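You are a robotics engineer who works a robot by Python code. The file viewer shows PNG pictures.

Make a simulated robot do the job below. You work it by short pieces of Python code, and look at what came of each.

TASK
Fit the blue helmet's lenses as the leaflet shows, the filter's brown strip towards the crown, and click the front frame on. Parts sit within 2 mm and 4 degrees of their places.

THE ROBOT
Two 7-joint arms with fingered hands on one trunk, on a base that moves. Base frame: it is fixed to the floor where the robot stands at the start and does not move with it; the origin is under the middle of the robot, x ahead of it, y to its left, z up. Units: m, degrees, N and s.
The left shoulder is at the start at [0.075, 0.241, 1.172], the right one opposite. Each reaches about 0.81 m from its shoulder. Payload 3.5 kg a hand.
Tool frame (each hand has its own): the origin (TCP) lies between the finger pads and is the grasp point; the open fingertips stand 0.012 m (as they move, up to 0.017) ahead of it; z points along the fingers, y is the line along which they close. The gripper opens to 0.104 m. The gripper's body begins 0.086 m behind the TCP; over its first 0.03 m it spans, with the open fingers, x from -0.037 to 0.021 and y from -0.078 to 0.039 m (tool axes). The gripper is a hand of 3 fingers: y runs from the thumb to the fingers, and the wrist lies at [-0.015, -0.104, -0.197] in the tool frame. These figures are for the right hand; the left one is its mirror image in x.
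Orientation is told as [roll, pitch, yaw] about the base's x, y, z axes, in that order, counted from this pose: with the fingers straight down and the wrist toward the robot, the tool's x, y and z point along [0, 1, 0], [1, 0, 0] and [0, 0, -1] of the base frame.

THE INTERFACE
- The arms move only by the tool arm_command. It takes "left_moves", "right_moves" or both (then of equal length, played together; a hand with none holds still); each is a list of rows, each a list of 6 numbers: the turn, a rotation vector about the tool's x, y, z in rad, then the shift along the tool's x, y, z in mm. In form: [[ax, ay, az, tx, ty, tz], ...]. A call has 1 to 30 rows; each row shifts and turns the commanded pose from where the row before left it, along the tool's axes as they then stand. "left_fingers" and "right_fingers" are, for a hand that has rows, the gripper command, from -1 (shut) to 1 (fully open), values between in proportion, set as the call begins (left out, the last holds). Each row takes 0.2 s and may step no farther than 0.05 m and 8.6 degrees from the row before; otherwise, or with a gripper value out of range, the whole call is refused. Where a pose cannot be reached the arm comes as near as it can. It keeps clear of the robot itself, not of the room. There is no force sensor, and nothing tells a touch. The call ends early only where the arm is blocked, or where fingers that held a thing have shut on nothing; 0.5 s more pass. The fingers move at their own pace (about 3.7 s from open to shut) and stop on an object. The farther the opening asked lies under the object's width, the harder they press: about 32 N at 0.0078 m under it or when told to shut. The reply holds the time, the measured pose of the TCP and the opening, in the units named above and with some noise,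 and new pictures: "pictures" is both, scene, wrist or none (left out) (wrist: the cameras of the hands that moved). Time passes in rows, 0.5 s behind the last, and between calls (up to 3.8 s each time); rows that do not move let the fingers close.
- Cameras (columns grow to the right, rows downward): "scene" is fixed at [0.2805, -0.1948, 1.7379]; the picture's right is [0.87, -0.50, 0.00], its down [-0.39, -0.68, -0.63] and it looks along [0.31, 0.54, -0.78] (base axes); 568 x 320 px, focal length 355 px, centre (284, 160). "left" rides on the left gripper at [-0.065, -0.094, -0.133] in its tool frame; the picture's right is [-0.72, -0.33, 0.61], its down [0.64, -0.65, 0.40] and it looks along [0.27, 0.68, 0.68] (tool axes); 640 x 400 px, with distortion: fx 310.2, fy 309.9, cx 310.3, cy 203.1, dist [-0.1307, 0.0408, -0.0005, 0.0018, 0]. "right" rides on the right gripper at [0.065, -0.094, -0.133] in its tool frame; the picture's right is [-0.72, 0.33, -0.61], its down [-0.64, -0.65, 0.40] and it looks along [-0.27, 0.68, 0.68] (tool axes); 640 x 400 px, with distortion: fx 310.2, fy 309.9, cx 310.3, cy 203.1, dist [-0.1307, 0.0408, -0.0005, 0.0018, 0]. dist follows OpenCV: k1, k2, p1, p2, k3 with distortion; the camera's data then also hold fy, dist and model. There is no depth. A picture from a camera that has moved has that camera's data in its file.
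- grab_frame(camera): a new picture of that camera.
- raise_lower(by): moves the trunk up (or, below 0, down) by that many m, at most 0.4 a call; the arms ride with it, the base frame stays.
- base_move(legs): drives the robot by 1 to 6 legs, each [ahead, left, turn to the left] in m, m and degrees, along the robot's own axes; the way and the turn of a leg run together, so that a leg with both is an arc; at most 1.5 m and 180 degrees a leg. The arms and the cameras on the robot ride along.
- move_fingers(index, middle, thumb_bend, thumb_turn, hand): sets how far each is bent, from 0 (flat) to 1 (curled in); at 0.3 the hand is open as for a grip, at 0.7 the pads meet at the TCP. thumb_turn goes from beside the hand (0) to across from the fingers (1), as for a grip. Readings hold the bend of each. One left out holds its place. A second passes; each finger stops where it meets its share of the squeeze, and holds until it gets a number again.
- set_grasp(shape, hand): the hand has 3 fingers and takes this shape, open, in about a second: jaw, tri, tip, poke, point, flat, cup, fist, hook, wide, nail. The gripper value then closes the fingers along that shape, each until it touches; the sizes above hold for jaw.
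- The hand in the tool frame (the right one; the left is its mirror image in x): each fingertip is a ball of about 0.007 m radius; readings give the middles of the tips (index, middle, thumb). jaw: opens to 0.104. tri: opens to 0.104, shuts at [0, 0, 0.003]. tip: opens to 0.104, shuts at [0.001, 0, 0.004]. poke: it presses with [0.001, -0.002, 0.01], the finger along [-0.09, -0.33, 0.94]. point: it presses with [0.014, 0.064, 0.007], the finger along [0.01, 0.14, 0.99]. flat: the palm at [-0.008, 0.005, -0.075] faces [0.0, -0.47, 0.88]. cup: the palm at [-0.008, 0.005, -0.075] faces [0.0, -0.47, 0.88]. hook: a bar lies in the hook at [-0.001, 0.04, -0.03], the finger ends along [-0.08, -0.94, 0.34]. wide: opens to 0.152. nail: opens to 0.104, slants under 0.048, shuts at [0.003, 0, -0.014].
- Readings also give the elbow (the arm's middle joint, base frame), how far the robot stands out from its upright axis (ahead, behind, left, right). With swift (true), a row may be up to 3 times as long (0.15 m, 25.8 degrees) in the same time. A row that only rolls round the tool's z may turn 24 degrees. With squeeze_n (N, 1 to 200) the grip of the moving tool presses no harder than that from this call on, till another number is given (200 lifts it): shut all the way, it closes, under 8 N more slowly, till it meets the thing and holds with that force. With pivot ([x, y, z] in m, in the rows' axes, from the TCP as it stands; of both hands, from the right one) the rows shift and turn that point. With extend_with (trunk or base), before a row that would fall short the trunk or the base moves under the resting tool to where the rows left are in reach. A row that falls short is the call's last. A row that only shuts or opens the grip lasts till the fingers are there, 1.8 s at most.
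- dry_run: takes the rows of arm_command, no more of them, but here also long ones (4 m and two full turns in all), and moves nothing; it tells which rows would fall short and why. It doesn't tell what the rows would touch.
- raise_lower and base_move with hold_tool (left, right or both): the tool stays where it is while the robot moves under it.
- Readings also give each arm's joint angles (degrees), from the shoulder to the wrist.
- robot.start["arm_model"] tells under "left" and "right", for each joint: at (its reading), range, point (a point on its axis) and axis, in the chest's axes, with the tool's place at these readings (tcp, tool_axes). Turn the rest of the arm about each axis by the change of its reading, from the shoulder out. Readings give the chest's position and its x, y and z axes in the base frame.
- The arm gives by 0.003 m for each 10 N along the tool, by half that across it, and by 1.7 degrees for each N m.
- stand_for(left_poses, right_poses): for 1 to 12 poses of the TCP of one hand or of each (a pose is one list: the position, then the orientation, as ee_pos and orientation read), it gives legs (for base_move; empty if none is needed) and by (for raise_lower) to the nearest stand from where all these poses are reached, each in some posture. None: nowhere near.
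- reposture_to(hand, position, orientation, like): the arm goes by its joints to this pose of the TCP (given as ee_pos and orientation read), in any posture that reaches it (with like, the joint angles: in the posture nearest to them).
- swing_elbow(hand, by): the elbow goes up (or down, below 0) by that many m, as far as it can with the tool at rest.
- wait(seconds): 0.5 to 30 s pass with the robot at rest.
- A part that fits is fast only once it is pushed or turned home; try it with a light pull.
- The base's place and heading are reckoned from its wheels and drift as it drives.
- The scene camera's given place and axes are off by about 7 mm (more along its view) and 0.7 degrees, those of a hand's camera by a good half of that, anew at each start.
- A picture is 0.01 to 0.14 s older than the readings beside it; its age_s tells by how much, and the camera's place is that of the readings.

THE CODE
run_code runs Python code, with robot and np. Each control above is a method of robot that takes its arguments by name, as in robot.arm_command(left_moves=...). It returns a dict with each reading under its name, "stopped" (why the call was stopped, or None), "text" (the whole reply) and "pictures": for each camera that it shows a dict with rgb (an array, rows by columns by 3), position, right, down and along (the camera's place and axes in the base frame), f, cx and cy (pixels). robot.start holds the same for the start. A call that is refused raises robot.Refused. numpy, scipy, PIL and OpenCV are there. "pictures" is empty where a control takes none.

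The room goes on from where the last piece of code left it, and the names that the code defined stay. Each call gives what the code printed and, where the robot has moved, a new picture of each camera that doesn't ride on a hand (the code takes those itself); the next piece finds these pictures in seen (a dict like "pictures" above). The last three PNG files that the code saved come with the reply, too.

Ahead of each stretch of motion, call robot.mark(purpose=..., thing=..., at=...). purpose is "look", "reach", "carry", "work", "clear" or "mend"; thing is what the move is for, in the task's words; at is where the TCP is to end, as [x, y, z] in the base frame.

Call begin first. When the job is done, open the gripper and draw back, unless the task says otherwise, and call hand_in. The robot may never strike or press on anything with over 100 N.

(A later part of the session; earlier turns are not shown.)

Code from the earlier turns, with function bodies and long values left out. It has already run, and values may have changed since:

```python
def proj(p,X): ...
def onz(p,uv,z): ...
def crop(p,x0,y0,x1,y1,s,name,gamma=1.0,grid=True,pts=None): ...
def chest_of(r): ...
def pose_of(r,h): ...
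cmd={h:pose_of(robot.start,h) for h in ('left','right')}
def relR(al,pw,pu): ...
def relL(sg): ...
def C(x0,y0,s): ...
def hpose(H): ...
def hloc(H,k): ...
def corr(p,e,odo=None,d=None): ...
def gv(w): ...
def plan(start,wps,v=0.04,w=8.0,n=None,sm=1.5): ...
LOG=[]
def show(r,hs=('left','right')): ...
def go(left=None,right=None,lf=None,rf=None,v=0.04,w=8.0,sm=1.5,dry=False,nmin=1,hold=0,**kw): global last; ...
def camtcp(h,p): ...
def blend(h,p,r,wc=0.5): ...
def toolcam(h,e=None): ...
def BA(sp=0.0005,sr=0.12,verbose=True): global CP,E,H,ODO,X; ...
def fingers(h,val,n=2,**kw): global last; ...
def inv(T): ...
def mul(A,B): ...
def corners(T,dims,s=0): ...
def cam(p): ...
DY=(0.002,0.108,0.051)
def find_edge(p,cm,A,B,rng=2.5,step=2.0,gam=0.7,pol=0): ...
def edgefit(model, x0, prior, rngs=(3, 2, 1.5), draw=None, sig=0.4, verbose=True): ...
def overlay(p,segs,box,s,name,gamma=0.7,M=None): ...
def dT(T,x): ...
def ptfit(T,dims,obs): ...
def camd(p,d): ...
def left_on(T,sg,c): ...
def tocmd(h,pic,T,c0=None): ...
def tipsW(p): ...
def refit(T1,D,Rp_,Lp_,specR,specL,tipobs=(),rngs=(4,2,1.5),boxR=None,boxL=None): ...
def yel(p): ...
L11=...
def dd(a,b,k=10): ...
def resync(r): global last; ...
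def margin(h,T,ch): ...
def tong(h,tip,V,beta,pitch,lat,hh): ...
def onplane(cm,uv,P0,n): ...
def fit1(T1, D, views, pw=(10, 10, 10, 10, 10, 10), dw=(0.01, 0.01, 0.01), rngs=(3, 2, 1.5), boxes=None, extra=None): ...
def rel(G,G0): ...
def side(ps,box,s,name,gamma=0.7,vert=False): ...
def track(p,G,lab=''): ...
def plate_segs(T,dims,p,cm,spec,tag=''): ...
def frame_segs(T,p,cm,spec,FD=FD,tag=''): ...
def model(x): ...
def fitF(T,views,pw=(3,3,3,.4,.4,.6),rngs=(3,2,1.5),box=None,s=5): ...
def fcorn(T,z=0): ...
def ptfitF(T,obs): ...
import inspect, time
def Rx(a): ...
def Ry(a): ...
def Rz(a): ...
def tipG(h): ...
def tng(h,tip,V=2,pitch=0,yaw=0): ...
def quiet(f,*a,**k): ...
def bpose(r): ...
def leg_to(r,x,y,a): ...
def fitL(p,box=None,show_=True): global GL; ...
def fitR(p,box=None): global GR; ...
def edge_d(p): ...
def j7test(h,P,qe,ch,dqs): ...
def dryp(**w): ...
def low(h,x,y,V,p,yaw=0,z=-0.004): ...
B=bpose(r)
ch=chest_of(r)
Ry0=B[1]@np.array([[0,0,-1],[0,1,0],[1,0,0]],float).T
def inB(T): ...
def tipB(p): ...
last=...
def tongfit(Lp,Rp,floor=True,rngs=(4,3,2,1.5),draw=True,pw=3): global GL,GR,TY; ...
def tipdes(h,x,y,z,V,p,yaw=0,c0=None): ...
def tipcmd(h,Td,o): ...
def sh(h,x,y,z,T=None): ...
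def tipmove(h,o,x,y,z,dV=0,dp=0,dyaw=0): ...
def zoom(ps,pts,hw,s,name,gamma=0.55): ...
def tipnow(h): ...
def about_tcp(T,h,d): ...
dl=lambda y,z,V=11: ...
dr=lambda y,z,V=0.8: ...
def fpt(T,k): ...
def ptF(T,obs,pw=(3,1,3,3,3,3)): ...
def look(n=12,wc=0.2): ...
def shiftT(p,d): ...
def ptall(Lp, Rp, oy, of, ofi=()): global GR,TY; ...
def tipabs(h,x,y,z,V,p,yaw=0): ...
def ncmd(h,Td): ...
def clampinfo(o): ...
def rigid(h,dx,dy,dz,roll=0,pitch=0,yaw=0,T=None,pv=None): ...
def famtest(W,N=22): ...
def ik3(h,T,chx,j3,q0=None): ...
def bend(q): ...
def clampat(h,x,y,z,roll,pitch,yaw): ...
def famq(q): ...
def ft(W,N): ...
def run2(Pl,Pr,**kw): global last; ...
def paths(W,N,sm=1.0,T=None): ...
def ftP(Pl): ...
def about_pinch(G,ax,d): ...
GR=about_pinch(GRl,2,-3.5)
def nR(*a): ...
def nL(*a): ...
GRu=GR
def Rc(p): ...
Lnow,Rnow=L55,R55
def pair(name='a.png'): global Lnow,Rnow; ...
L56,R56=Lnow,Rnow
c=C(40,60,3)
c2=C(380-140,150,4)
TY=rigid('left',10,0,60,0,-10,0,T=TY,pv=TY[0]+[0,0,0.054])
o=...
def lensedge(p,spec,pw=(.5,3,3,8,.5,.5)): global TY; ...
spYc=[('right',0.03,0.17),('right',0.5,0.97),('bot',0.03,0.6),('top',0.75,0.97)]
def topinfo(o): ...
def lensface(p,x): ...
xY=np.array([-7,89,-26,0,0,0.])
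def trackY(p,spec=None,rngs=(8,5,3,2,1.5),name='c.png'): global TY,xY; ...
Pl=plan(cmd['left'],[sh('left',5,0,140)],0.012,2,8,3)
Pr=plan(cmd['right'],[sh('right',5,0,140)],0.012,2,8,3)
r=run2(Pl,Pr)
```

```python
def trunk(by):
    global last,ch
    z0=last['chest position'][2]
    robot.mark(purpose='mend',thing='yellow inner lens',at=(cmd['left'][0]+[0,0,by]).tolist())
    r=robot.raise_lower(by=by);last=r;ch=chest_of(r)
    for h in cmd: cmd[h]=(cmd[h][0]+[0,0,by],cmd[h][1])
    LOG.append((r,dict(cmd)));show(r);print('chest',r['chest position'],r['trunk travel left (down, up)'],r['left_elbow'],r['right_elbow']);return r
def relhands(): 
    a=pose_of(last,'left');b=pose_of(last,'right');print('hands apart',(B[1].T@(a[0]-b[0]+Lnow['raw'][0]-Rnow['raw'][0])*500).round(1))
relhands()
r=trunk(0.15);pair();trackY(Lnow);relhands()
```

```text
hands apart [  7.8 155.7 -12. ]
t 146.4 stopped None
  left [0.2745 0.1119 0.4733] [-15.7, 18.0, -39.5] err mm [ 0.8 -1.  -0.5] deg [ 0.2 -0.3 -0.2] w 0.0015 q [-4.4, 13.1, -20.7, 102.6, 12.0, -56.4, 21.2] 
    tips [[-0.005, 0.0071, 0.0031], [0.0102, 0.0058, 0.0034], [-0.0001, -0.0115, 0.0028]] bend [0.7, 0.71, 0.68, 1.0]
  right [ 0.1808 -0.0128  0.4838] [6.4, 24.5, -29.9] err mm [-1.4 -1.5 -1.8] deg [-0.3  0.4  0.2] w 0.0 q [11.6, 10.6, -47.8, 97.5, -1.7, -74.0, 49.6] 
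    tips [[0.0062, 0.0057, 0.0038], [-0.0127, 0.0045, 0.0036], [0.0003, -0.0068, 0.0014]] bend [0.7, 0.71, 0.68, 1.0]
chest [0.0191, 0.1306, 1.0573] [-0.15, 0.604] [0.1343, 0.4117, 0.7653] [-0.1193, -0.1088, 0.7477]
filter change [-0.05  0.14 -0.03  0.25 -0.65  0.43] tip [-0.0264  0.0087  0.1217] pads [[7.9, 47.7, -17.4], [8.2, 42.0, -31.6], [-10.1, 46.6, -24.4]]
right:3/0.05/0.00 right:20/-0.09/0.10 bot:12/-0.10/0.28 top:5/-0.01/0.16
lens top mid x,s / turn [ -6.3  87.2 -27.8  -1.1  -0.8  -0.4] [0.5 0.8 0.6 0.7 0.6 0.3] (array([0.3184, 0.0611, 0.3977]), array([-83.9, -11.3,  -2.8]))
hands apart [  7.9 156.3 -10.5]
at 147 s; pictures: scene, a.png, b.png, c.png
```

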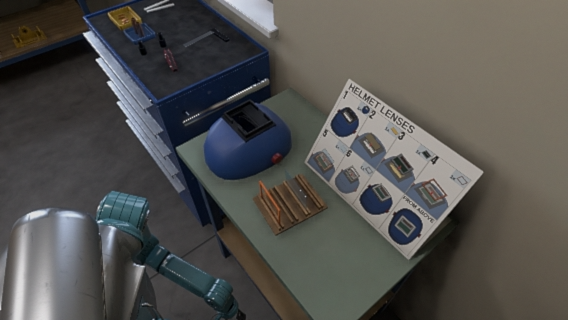

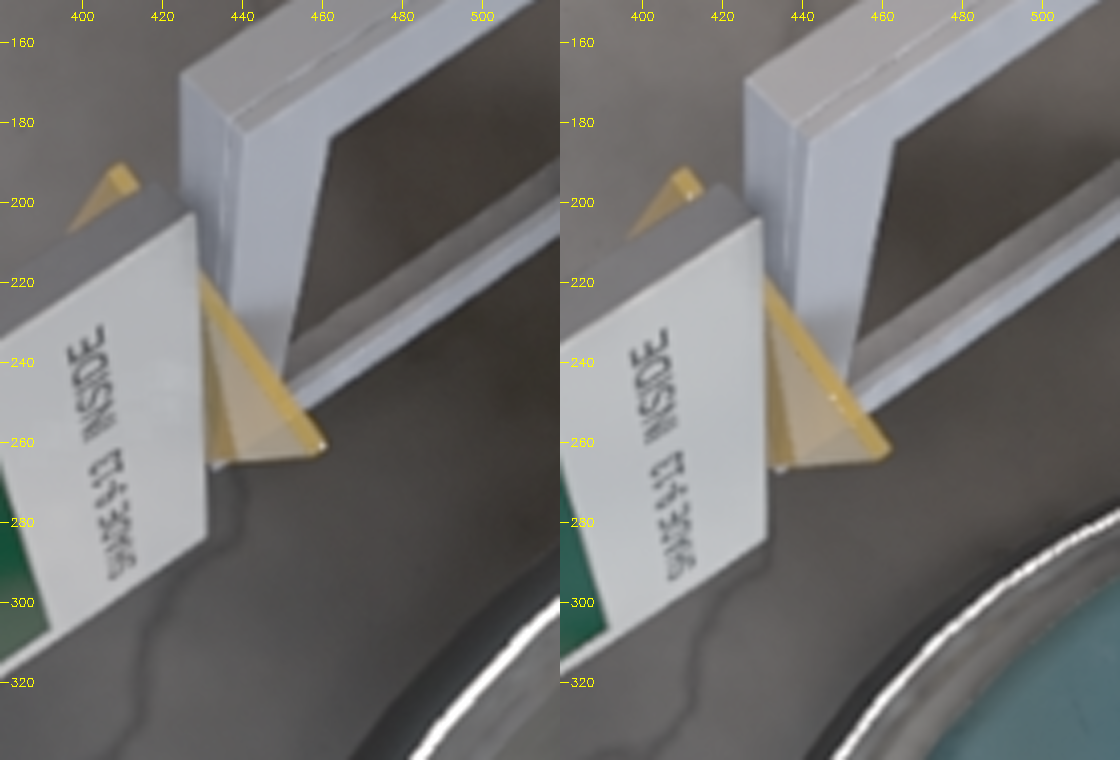

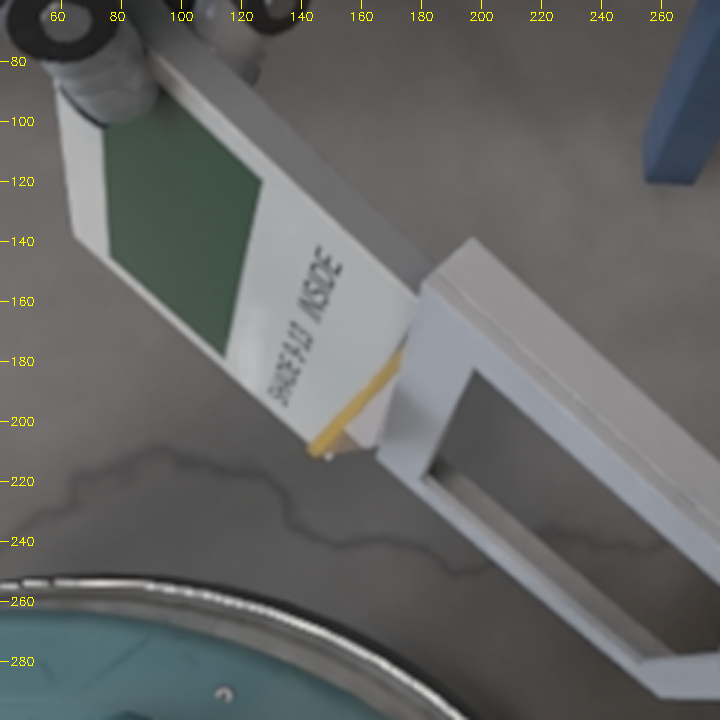

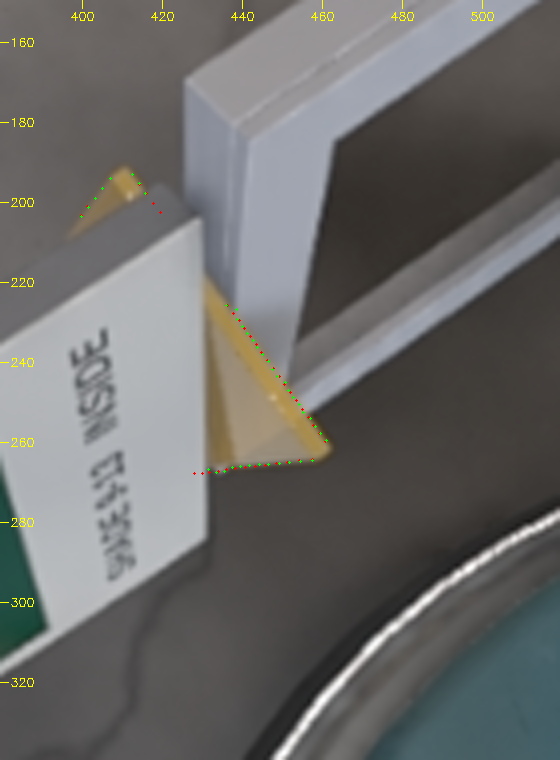

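```python
r=trunk(0.30);pair();trackY(Lnow);relhands()
```

```text
t 150.8 stopped None
  left [0.2738 0.1123 0.7737] [-15.8, 18.0, -39.4] err mm [ 0.1 -0.6 -0.1] deg [ 0.1 -0.2 -0.1] w 0.0013 q [-2.7, 11.5, -21.7, 89.2, 17.2, -58.1, 19.5] 
    tips [[-0.005, 0.0071, 0.0031], [0.0121, 0.0054, 0.0023], [0.0011, -0.0111, 0.0032]] bend [0.7, 0.71, 0.68, 1.0]
  right [ 0.1806 -0.0125  0.7849] [6.5, 24.3, -30.1] err mm [-1.6 -1.2 -0.7] deg [-0.3  0.2 -0. ] w 0.0001 q [4.4, -0.8, -33.4, 83.2, -1.5, -71.8, 34.2] 
    tips [[0.0057, 0.0061, 0.0029], [-0.0102, 0.0041, 0.0032], [0.0003, -0.0068, 0.0014]] bend [0.71, 0.71, 0.68, 1.0]
chest [-0.0517, 0.1772, 1.3556] [-0.45, 0.304] [0.1258, 0.4109, 1.0573] [-0.1236, -0.0345, 1.0555]
filter change [ 0.08  0.08 -0.42 -0.07 -0.35  0.19] tip [-0.0261  0.0086  0.1214] pads [[7.8, 47.7, -17.0], [7.9, 42.3, -33.3], [-9.6, 45.7, -24.7]]
right:5/0.05/0.10 right:19/0.00/0.09 bot:13/-0.12/0.10 top:5/-0.10/0.30
lens top mid x,s / turn [ -6.1  86.4 -28.2  -1.5  -0.6  -0.6] [0.5 0.8 0.6 0.7 0.6 0.3] (array([0.3191, 0.0609, 0.6978]), array([-84.4, -11.9,  -2.7]))
hands apart [  9.  155.3 -11.1]
at 151 s; pictures: scene, a.png, b.png, c.png
```

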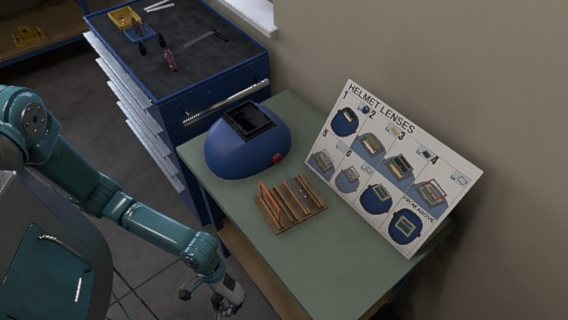

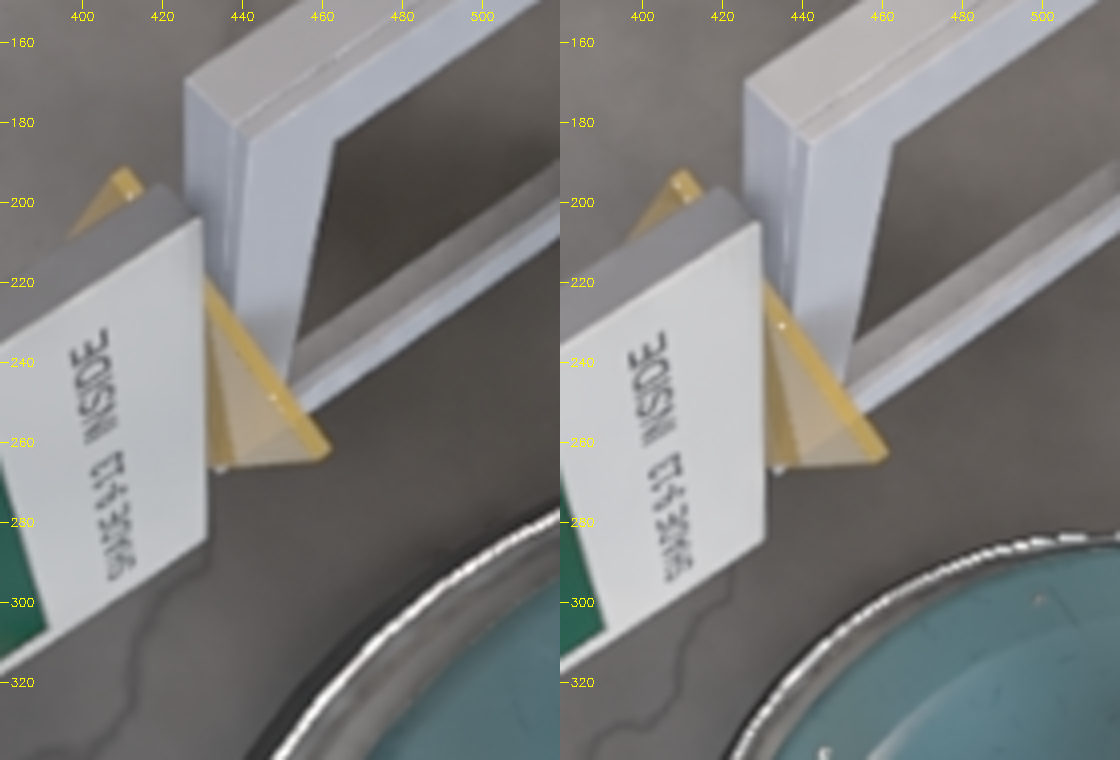

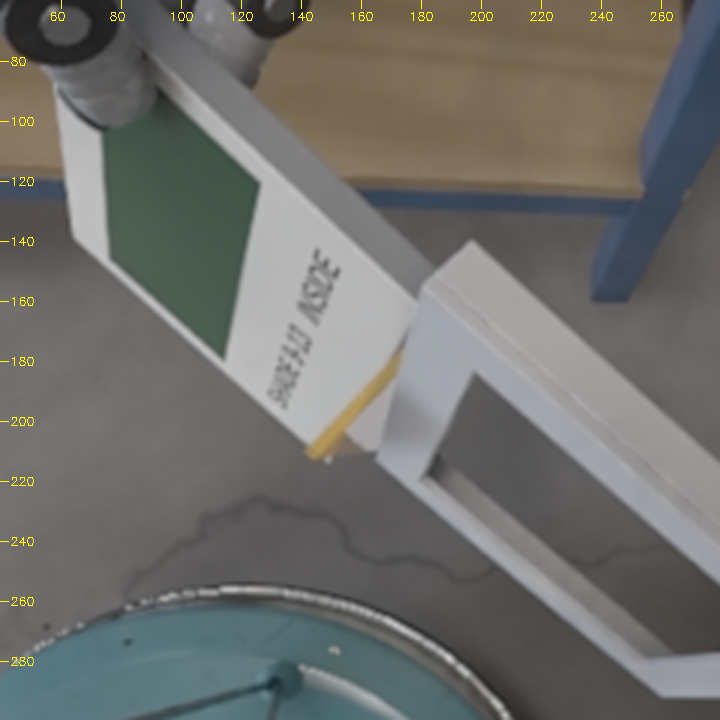

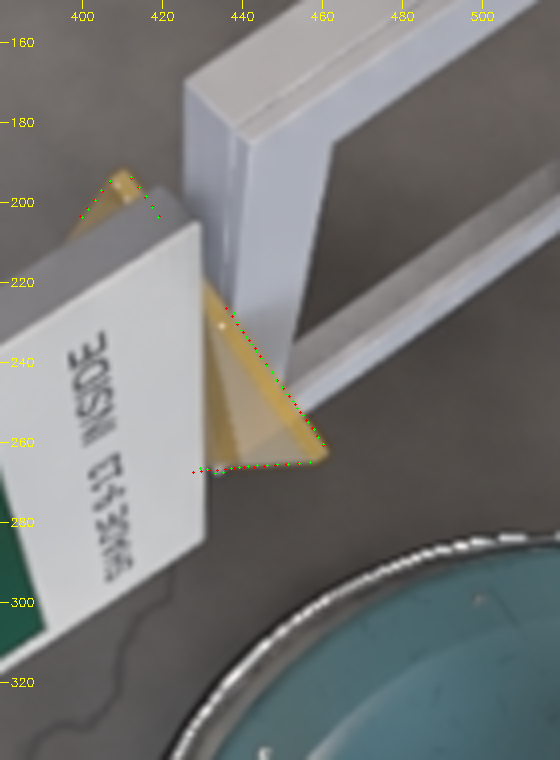

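```python
r=trunk(0.21);pair();trackY(Lnow);relhands()
low_=min(corners(TY,DY)[:,2].min(),fcorn(mul(Rnow['tool'],GR))[:,2].min());print('lowest',low_,((corners(TY,DY)-B[0])@B[1]).round(3))
dz=(1.025-low_)*1e3
wl=[sh('left',30,0,dz*0.55),sh('left',165,0,dz)];wr=[sh('right',30,0,dz*0.55),sh('right',165,0,dz)]
Pl=plan(cmd['left'],wl,0.022,2,14,3);Pr=plan(cmd['right'],wr,0.022,2,14,3)
print(dryp(left=Pl+[sh('left',0,0,-55,Pl[-1])],right=Pr+[sh('right',0,0,-55,Pr[-1])]),margin('right',sh('right',0,0,-55,Pr[-1]),ch))
```

```text
t 153.9 stopped None
  left [0.2731 0.1119 0.9831] [-15.8, 18.0, -39.4] err mm [-0.6 -1.  -0.7] deg [ 0.1 -0.2 -0.1] w 0.0013 q [-2.5, 10.8, -21.4, 86.7, 17.9, -58.2, 18.6] 
    tips [[-0.005, 0.0071, 0.0031], [0.0121, 0.0054, 0.0023], [0.0011, -0.0111, 0.0032]] bend [0.7, 0.71, 0.68, 1.0]
  right [ 0.1824 -0.0135  0.9945] [6.6, 24.3, -30.1] err mm [ 0.2 -2.2 -1.1] deg [-0.3  0.2 -0.1] w 0.0 q [9.5, 5.0, -43.2, 80.5, 6.1, -70.8, 42.7] 
    tips [[0.0058, 0.0053, 0.0035], [-0.0102, 0.0041, 0.0032], [0.0003, -0.0068, 0.0014]] bend [0.71, 0.71, 0.68, 1.0]
chest [-0.0629, 0.1837, 1.5664] [-0.66, 0.094] [0.121, 0.4051, 1.269] [-0.1182, -0.0696, 1.2712]
filter change [-0.09  0.14  0.18 -0.17 -0.19 -0.01] tip [-0.0265  0.0084  0.1213] pads [[7.8, 47.6, -17.1], [7.9, 42.2, -33.4], [-9.6, 45.7, -24.8]]
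right:4/0.07/0.05 right:20/0.02/0.10 bot:13/-0.08/0.29 top:5/0.00/0.09
lens top mid x,s / turn [ -6.   86.7 -27.7  -1.   -0.7  -0.5] [0.5 0.8 0.5 0.7 0.5 0.3] (array([0.3187, 0.0602, 0.9079]), array([-84.2, -11.3,  -3. ]))
hands apart [  7.2 154.9 -11.3]
lowest 0.8501702922062675 [[0.354 0.064 0.86 ]
 [0.333 0.054 0.966]
 [0.283 0.057 0.956]
 [0.305 0.066 0.85 ]]
every row is in reach 0.053773629490033836
at 154 s; pictures: scene, a.png, b.png, c.png
```

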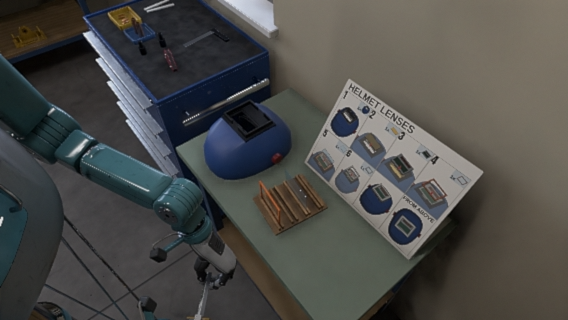

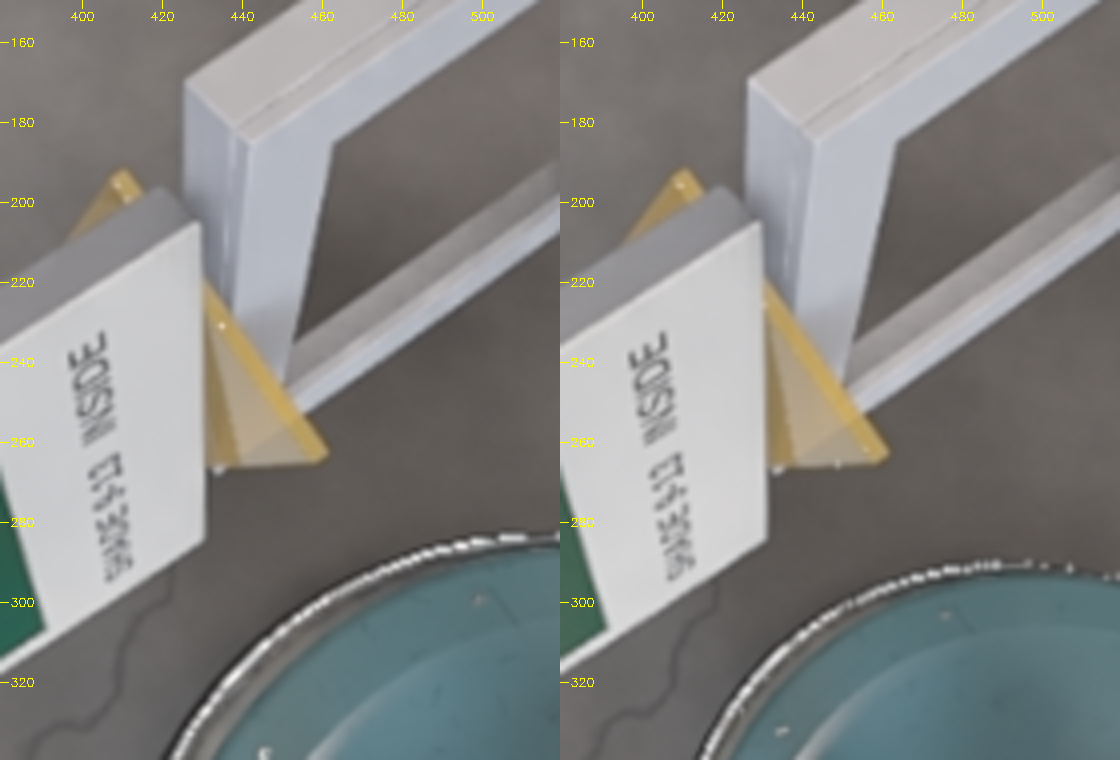

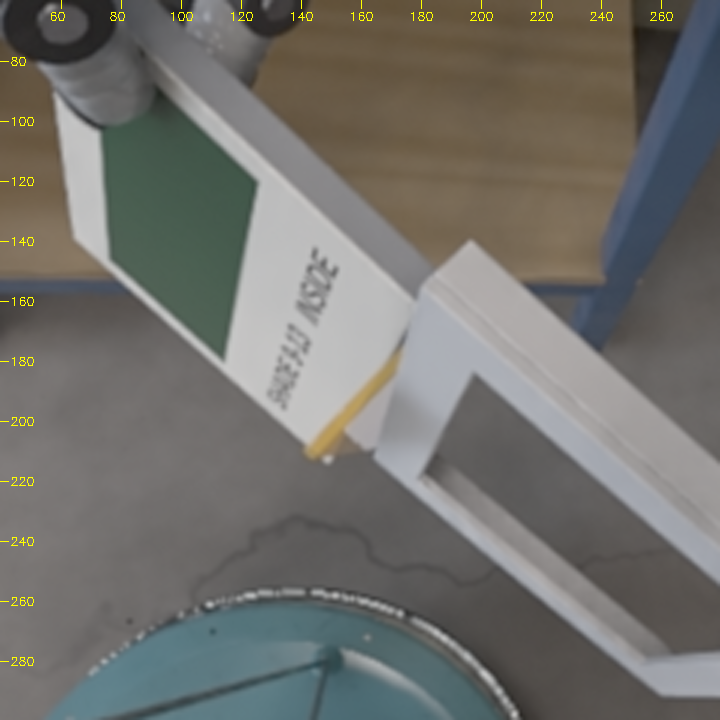

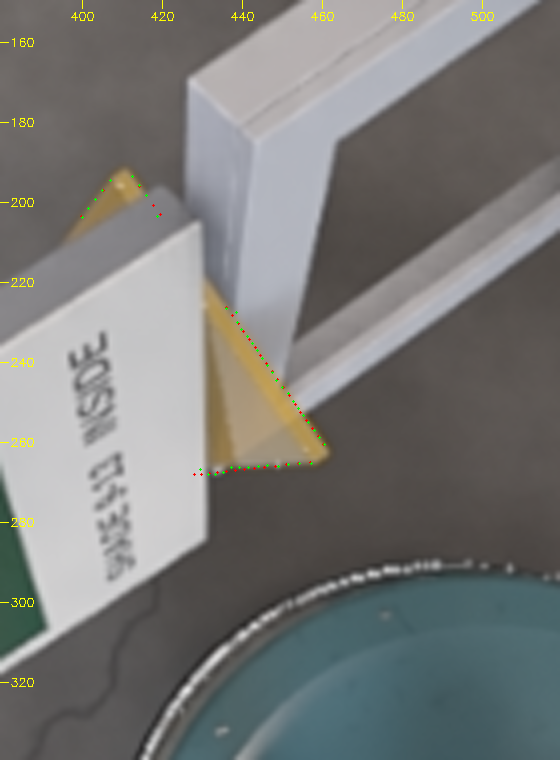

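```python
robot.mark(purpose='carry',thing='yellow inner lens',at=Pl[-1][0].tolist())
r=run2(Pl,Pr)
if r: pair();trackY(Lnow);relhands();print(r['chest position'],r['left_elbow'],r['right_elbow'],r['stands out'])
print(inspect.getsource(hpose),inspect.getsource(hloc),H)
```

```text
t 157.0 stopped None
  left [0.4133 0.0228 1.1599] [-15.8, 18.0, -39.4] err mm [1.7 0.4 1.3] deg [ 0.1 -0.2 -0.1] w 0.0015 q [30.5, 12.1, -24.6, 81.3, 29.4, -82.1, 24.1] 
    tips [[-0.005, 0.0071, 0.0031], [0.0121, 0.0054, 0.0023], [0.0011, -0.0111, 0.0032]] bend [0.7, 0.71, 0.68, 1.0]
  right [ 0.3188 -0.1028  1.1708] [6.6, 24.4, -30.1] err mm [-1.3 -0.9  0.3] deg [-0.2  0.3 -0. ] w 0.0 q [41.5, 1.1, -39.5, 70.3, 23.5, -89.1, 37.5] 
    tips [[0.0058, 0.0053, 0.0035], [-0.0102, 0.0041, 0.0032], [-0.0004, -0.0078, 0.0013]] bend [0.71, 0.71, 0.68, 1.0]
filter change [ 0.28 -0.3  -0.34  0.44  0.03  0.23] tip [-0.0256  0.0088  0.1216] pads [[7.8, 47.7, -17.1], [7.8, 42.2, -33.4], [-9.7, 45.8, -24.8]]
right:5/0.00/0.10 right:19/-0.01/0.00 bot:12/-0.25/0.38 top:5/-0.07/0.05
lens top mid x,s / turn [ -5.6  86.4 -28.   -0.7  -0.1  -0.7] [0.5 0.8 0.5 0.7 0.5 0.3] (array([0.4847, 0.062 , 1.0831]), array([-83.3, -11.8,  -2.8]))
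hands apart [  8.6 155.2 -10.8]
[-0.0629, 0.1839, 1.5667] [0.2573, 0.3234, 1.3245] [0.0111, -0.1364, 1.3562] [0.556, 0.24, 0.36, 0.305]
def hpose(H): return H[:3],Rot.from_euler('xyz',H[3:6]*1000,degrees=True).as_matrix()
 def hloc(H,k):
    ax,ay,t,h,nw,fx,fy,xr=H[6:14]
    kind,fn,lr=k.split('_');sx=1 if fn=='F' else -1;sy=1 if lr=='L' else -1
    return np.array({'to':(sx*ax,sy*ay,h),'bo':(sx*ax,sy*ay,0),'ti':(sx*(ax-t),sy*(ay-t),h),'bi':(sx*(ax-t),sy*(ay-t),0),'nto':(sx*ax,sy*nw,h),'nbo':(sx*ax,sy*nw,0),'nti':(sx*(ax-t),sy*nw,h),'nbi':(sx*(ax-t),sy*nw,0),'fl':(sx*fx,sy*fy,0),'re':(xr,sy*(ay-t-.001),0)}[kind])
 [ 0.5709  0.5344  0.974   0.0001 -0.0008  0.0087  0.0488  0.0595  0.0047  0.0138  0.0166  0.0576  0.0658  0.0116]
at 157 s; pictures: scene, a.png, b.png, c.png
```

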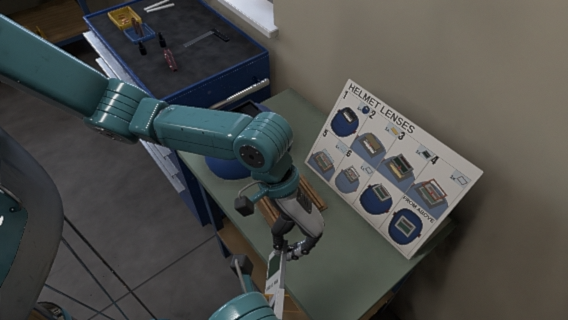

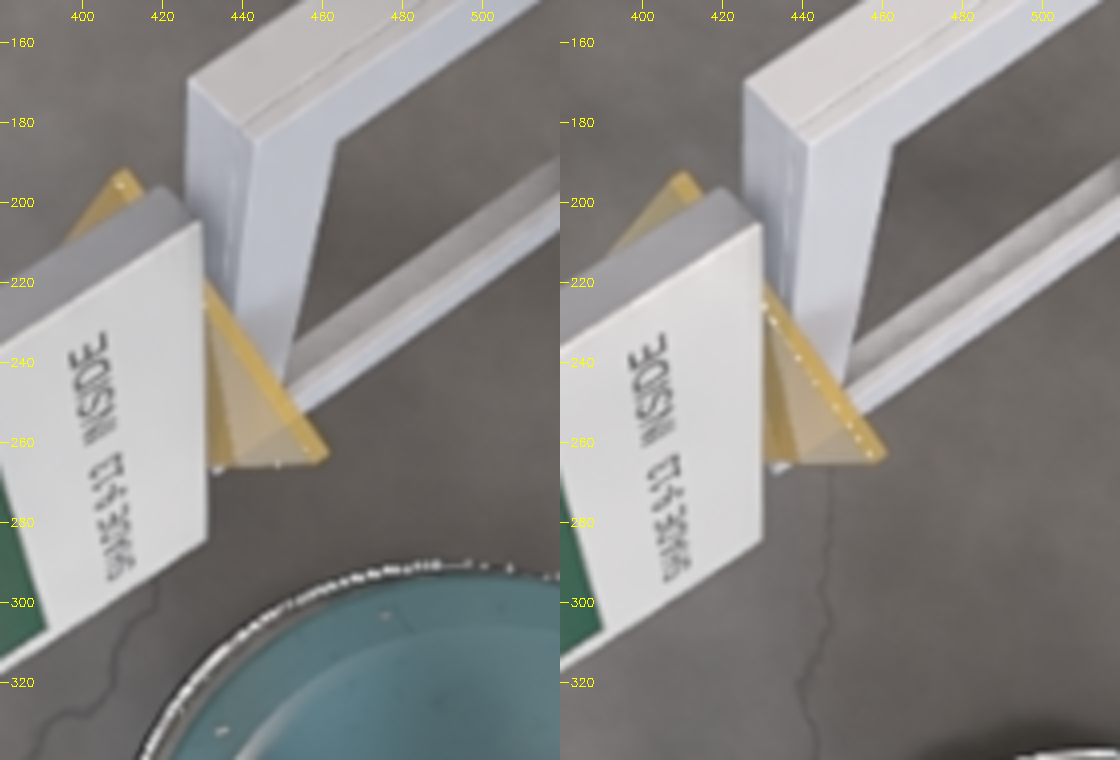

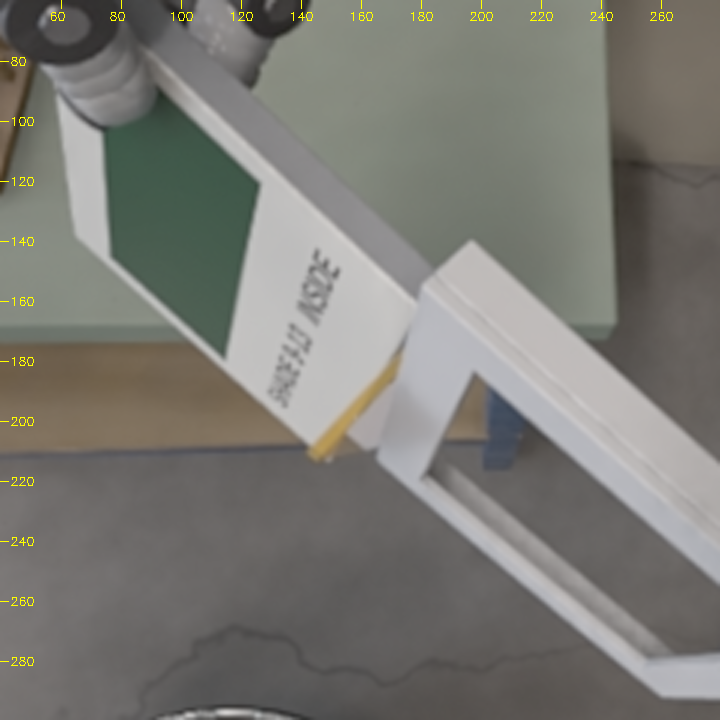

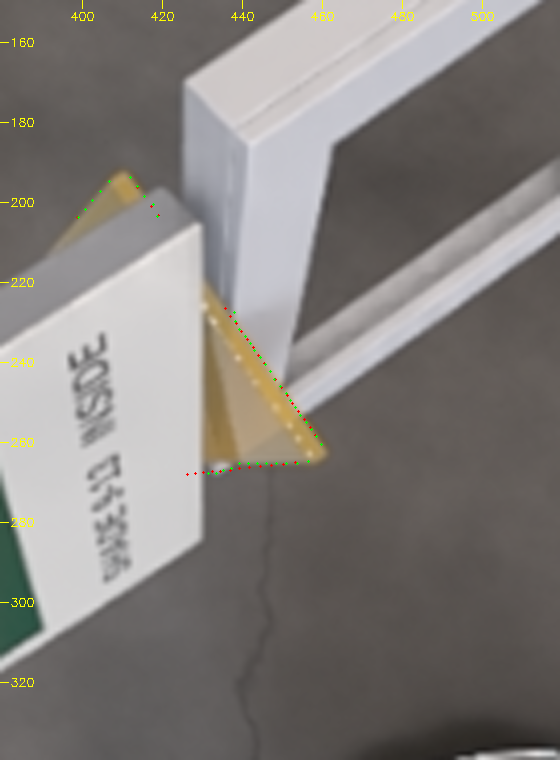

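```python
print('table corner',onz(cam(Rnow),C(40,60,3)(617,322),0.85))
Hp=hpose(H);ft_=(TY[0]+TY[1][:,1]*0.054-B[0])@B[1];nB=B[1].T@TY[1][:,0];yl=np.degrees(np.arctan2(nB[0],-nB[1]));print(ft_,yl)
hd=8.7-yl;tg=Hp[0]+Hp[1]@np.array([-0.014,0.046,0]);bc=tg-Rz(hd)@ft_;print(bc,hd,edge_d(bc))
lg=leg_to(last,bc[0],bc[1],hd);print(lg)
def drive(lg):
    global last,B,ch,Ry0
    B0=bpose(last);r=robot.base_move(legs=[lg]);last=r;B=bpose(r);ch=chest_of(r);Ry0=B[1]@np.array([[0,0,-1],[0,1,0],[1,0,0]],float).T
    for h in cmd: cmd[h]=mul(B,mul(inv(B0),cmd[h]))
    LOG.append((r,dict(cmd)));print(r['robot x, y, heading']);show(r);return r
robot.mark(purpose='carry',thing='yellow inner lens',at=mul((np.r_[bc[:2],0],Rz(hd)),mul(inv(B),cmd['left']))[0].tolist())
r=drive(lg);pair();trackY(Lnow);relhands()
crop(Rnow,0,0,640,400,2,'a.png',0.6);crop(Lnow,0,0,640,400,2,'b.png',0.6)
```

```text
table corner [ 0.4684 -0.104   0.85  ]
[0.496  0.0677 1.0306] -1.4754407956816886
[ 0.0738  0.4235 -0.0568] 10.175440795681688 0.3087813341666451
[0.0881798672886607, 0.26634811181972606, 43.475440795681685]
[0.0755, 0.4207, 9.3]
t 160.0 stopped None
  left [0.5364 0.6218 1.1599] [-15.7, 17.9, 3.1] err mm [1.1 0.6 1.3] deg [ 0.3 -0.1 -0.2] w 0.0015 q [30.5, 12.1, -24.7, 81.4, 29.4, -82.1, 24.2] 
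    tips [[-0.005, 0.0071, 0.0031], [0.0121, 0.0054, 0.0023], [0.0011, -0.0111, 0.0032]] bend [0.7, 0.71, 0.68, 1.0]
  right [0.5522 0.4668 1.1706] [6.6, 24.4, 12.5] err mm [ 0.1 -1.   0.1] deg [-0.3  0.  -0. ] w 0.0 q [41.5, 1.1, -39.5, 70.4, 23.4, -89.1, 37.5] 
    tips [[0.0058, 0.0053, 0.0035], [-0.0102, 0.0041, 0.0032], [-0.0004, -0.0078, 0.0013]] bend [0.71, 0.71, 0.68, 1.0]
filter change [-0.24  0.55 -0.37  0.36  0.14  0.06] tip [-0.025   0.0087  0.1211] pads [[8.1, 47.1, -17.0], [8.2, 41.5, -33.3], [-9.4, 45.1, -24.7]]
right:4/-0.01/0.10 right:19/-0.01/0.10 bot:14/-0.16/0.30 top:5/-0.14/0.33
lens top mid x,s / turn [ -5.8  86.1 -28.9  -1.7  -0.4  -0.7] [0.5 0.8 0.7 0.7 0.7 0.3] (array([0.4851, 0.0622, 1.0833]), array([-83.9, -12.9,  -2.9]))
hands apart [  8.5 155.5 -10.3]
at 160 s; pictures: scene, c.png, a.png, b.png
```

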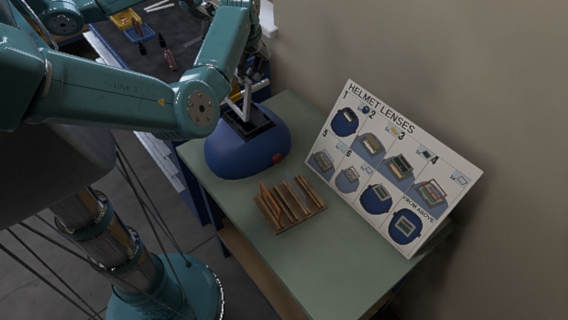

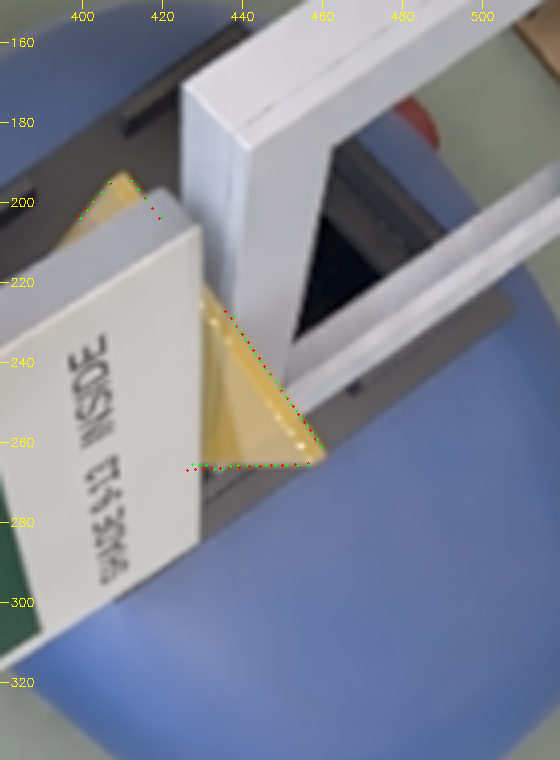

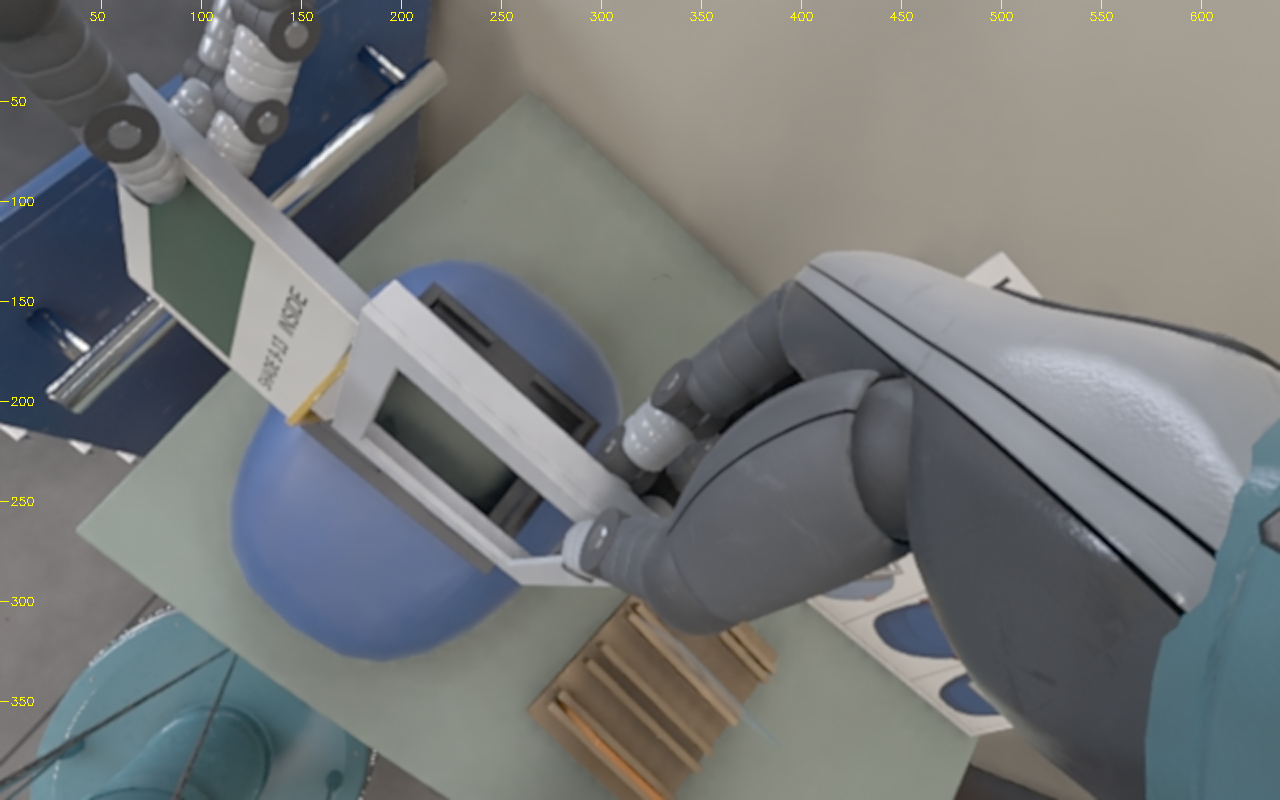

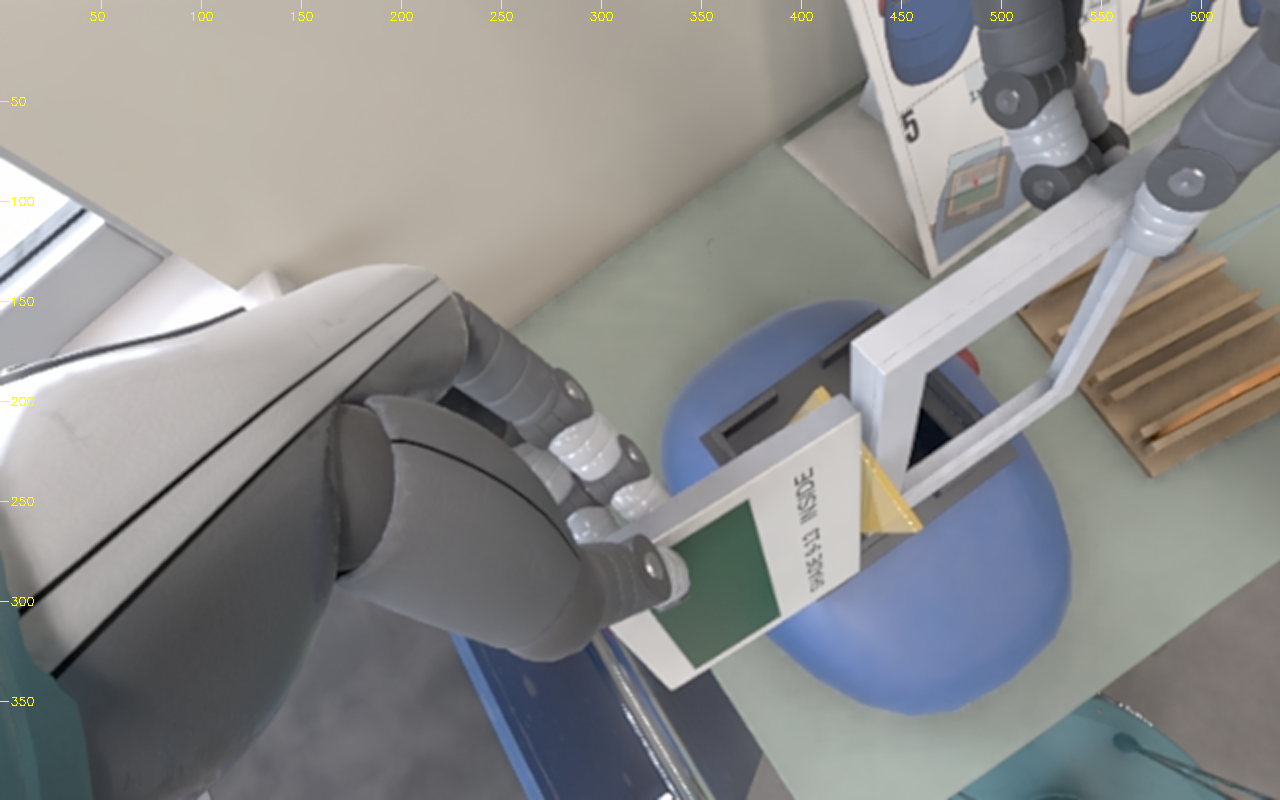

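```python
L60,R60=look(24);fitL(L60);Lnow,Rnow=L60,R60
HK=[k+'_'+a+'_'+b for k in ('fl','to','nto') for a in 'FN' for b in 'LR']
def hpt(Hp,k): return Hp[0]+Hp[1]@hloc(H,k)
PTS=[hpt(Hp,k) for k in HK]
crop(R60,135,125,315,305,6,'a.png',0.5,pts=proj(cam(R60),PTS));crop(L60,335,140,525,320,6,'b.png',0.5,pts=proj(cam(L60),PTS))
uv=proj(cam(L11),PTS);x0,y0=(uv.min(0)-10).astype(int);x1,y1=(uv.max(0)+10).astype(int);print(x0,y0,x1,y1);crop(L11,max(x0,0),max(y0,0),min(x1,640),min(y1,400),5,'c.png',0.5,pts=uv)
```

```text
filter change [-0.01  0.02 -0.   -0.01  0.    0.01] tip [-0.025   0.0087  0.1211] pads [[8.1, 47.0, -17.0], [8.2, 41.4, -33.3], [-9.4, 45.1, -24.7]]
410 68 631 256
at 160 s; pictures: a.png, b.png, c.png
```

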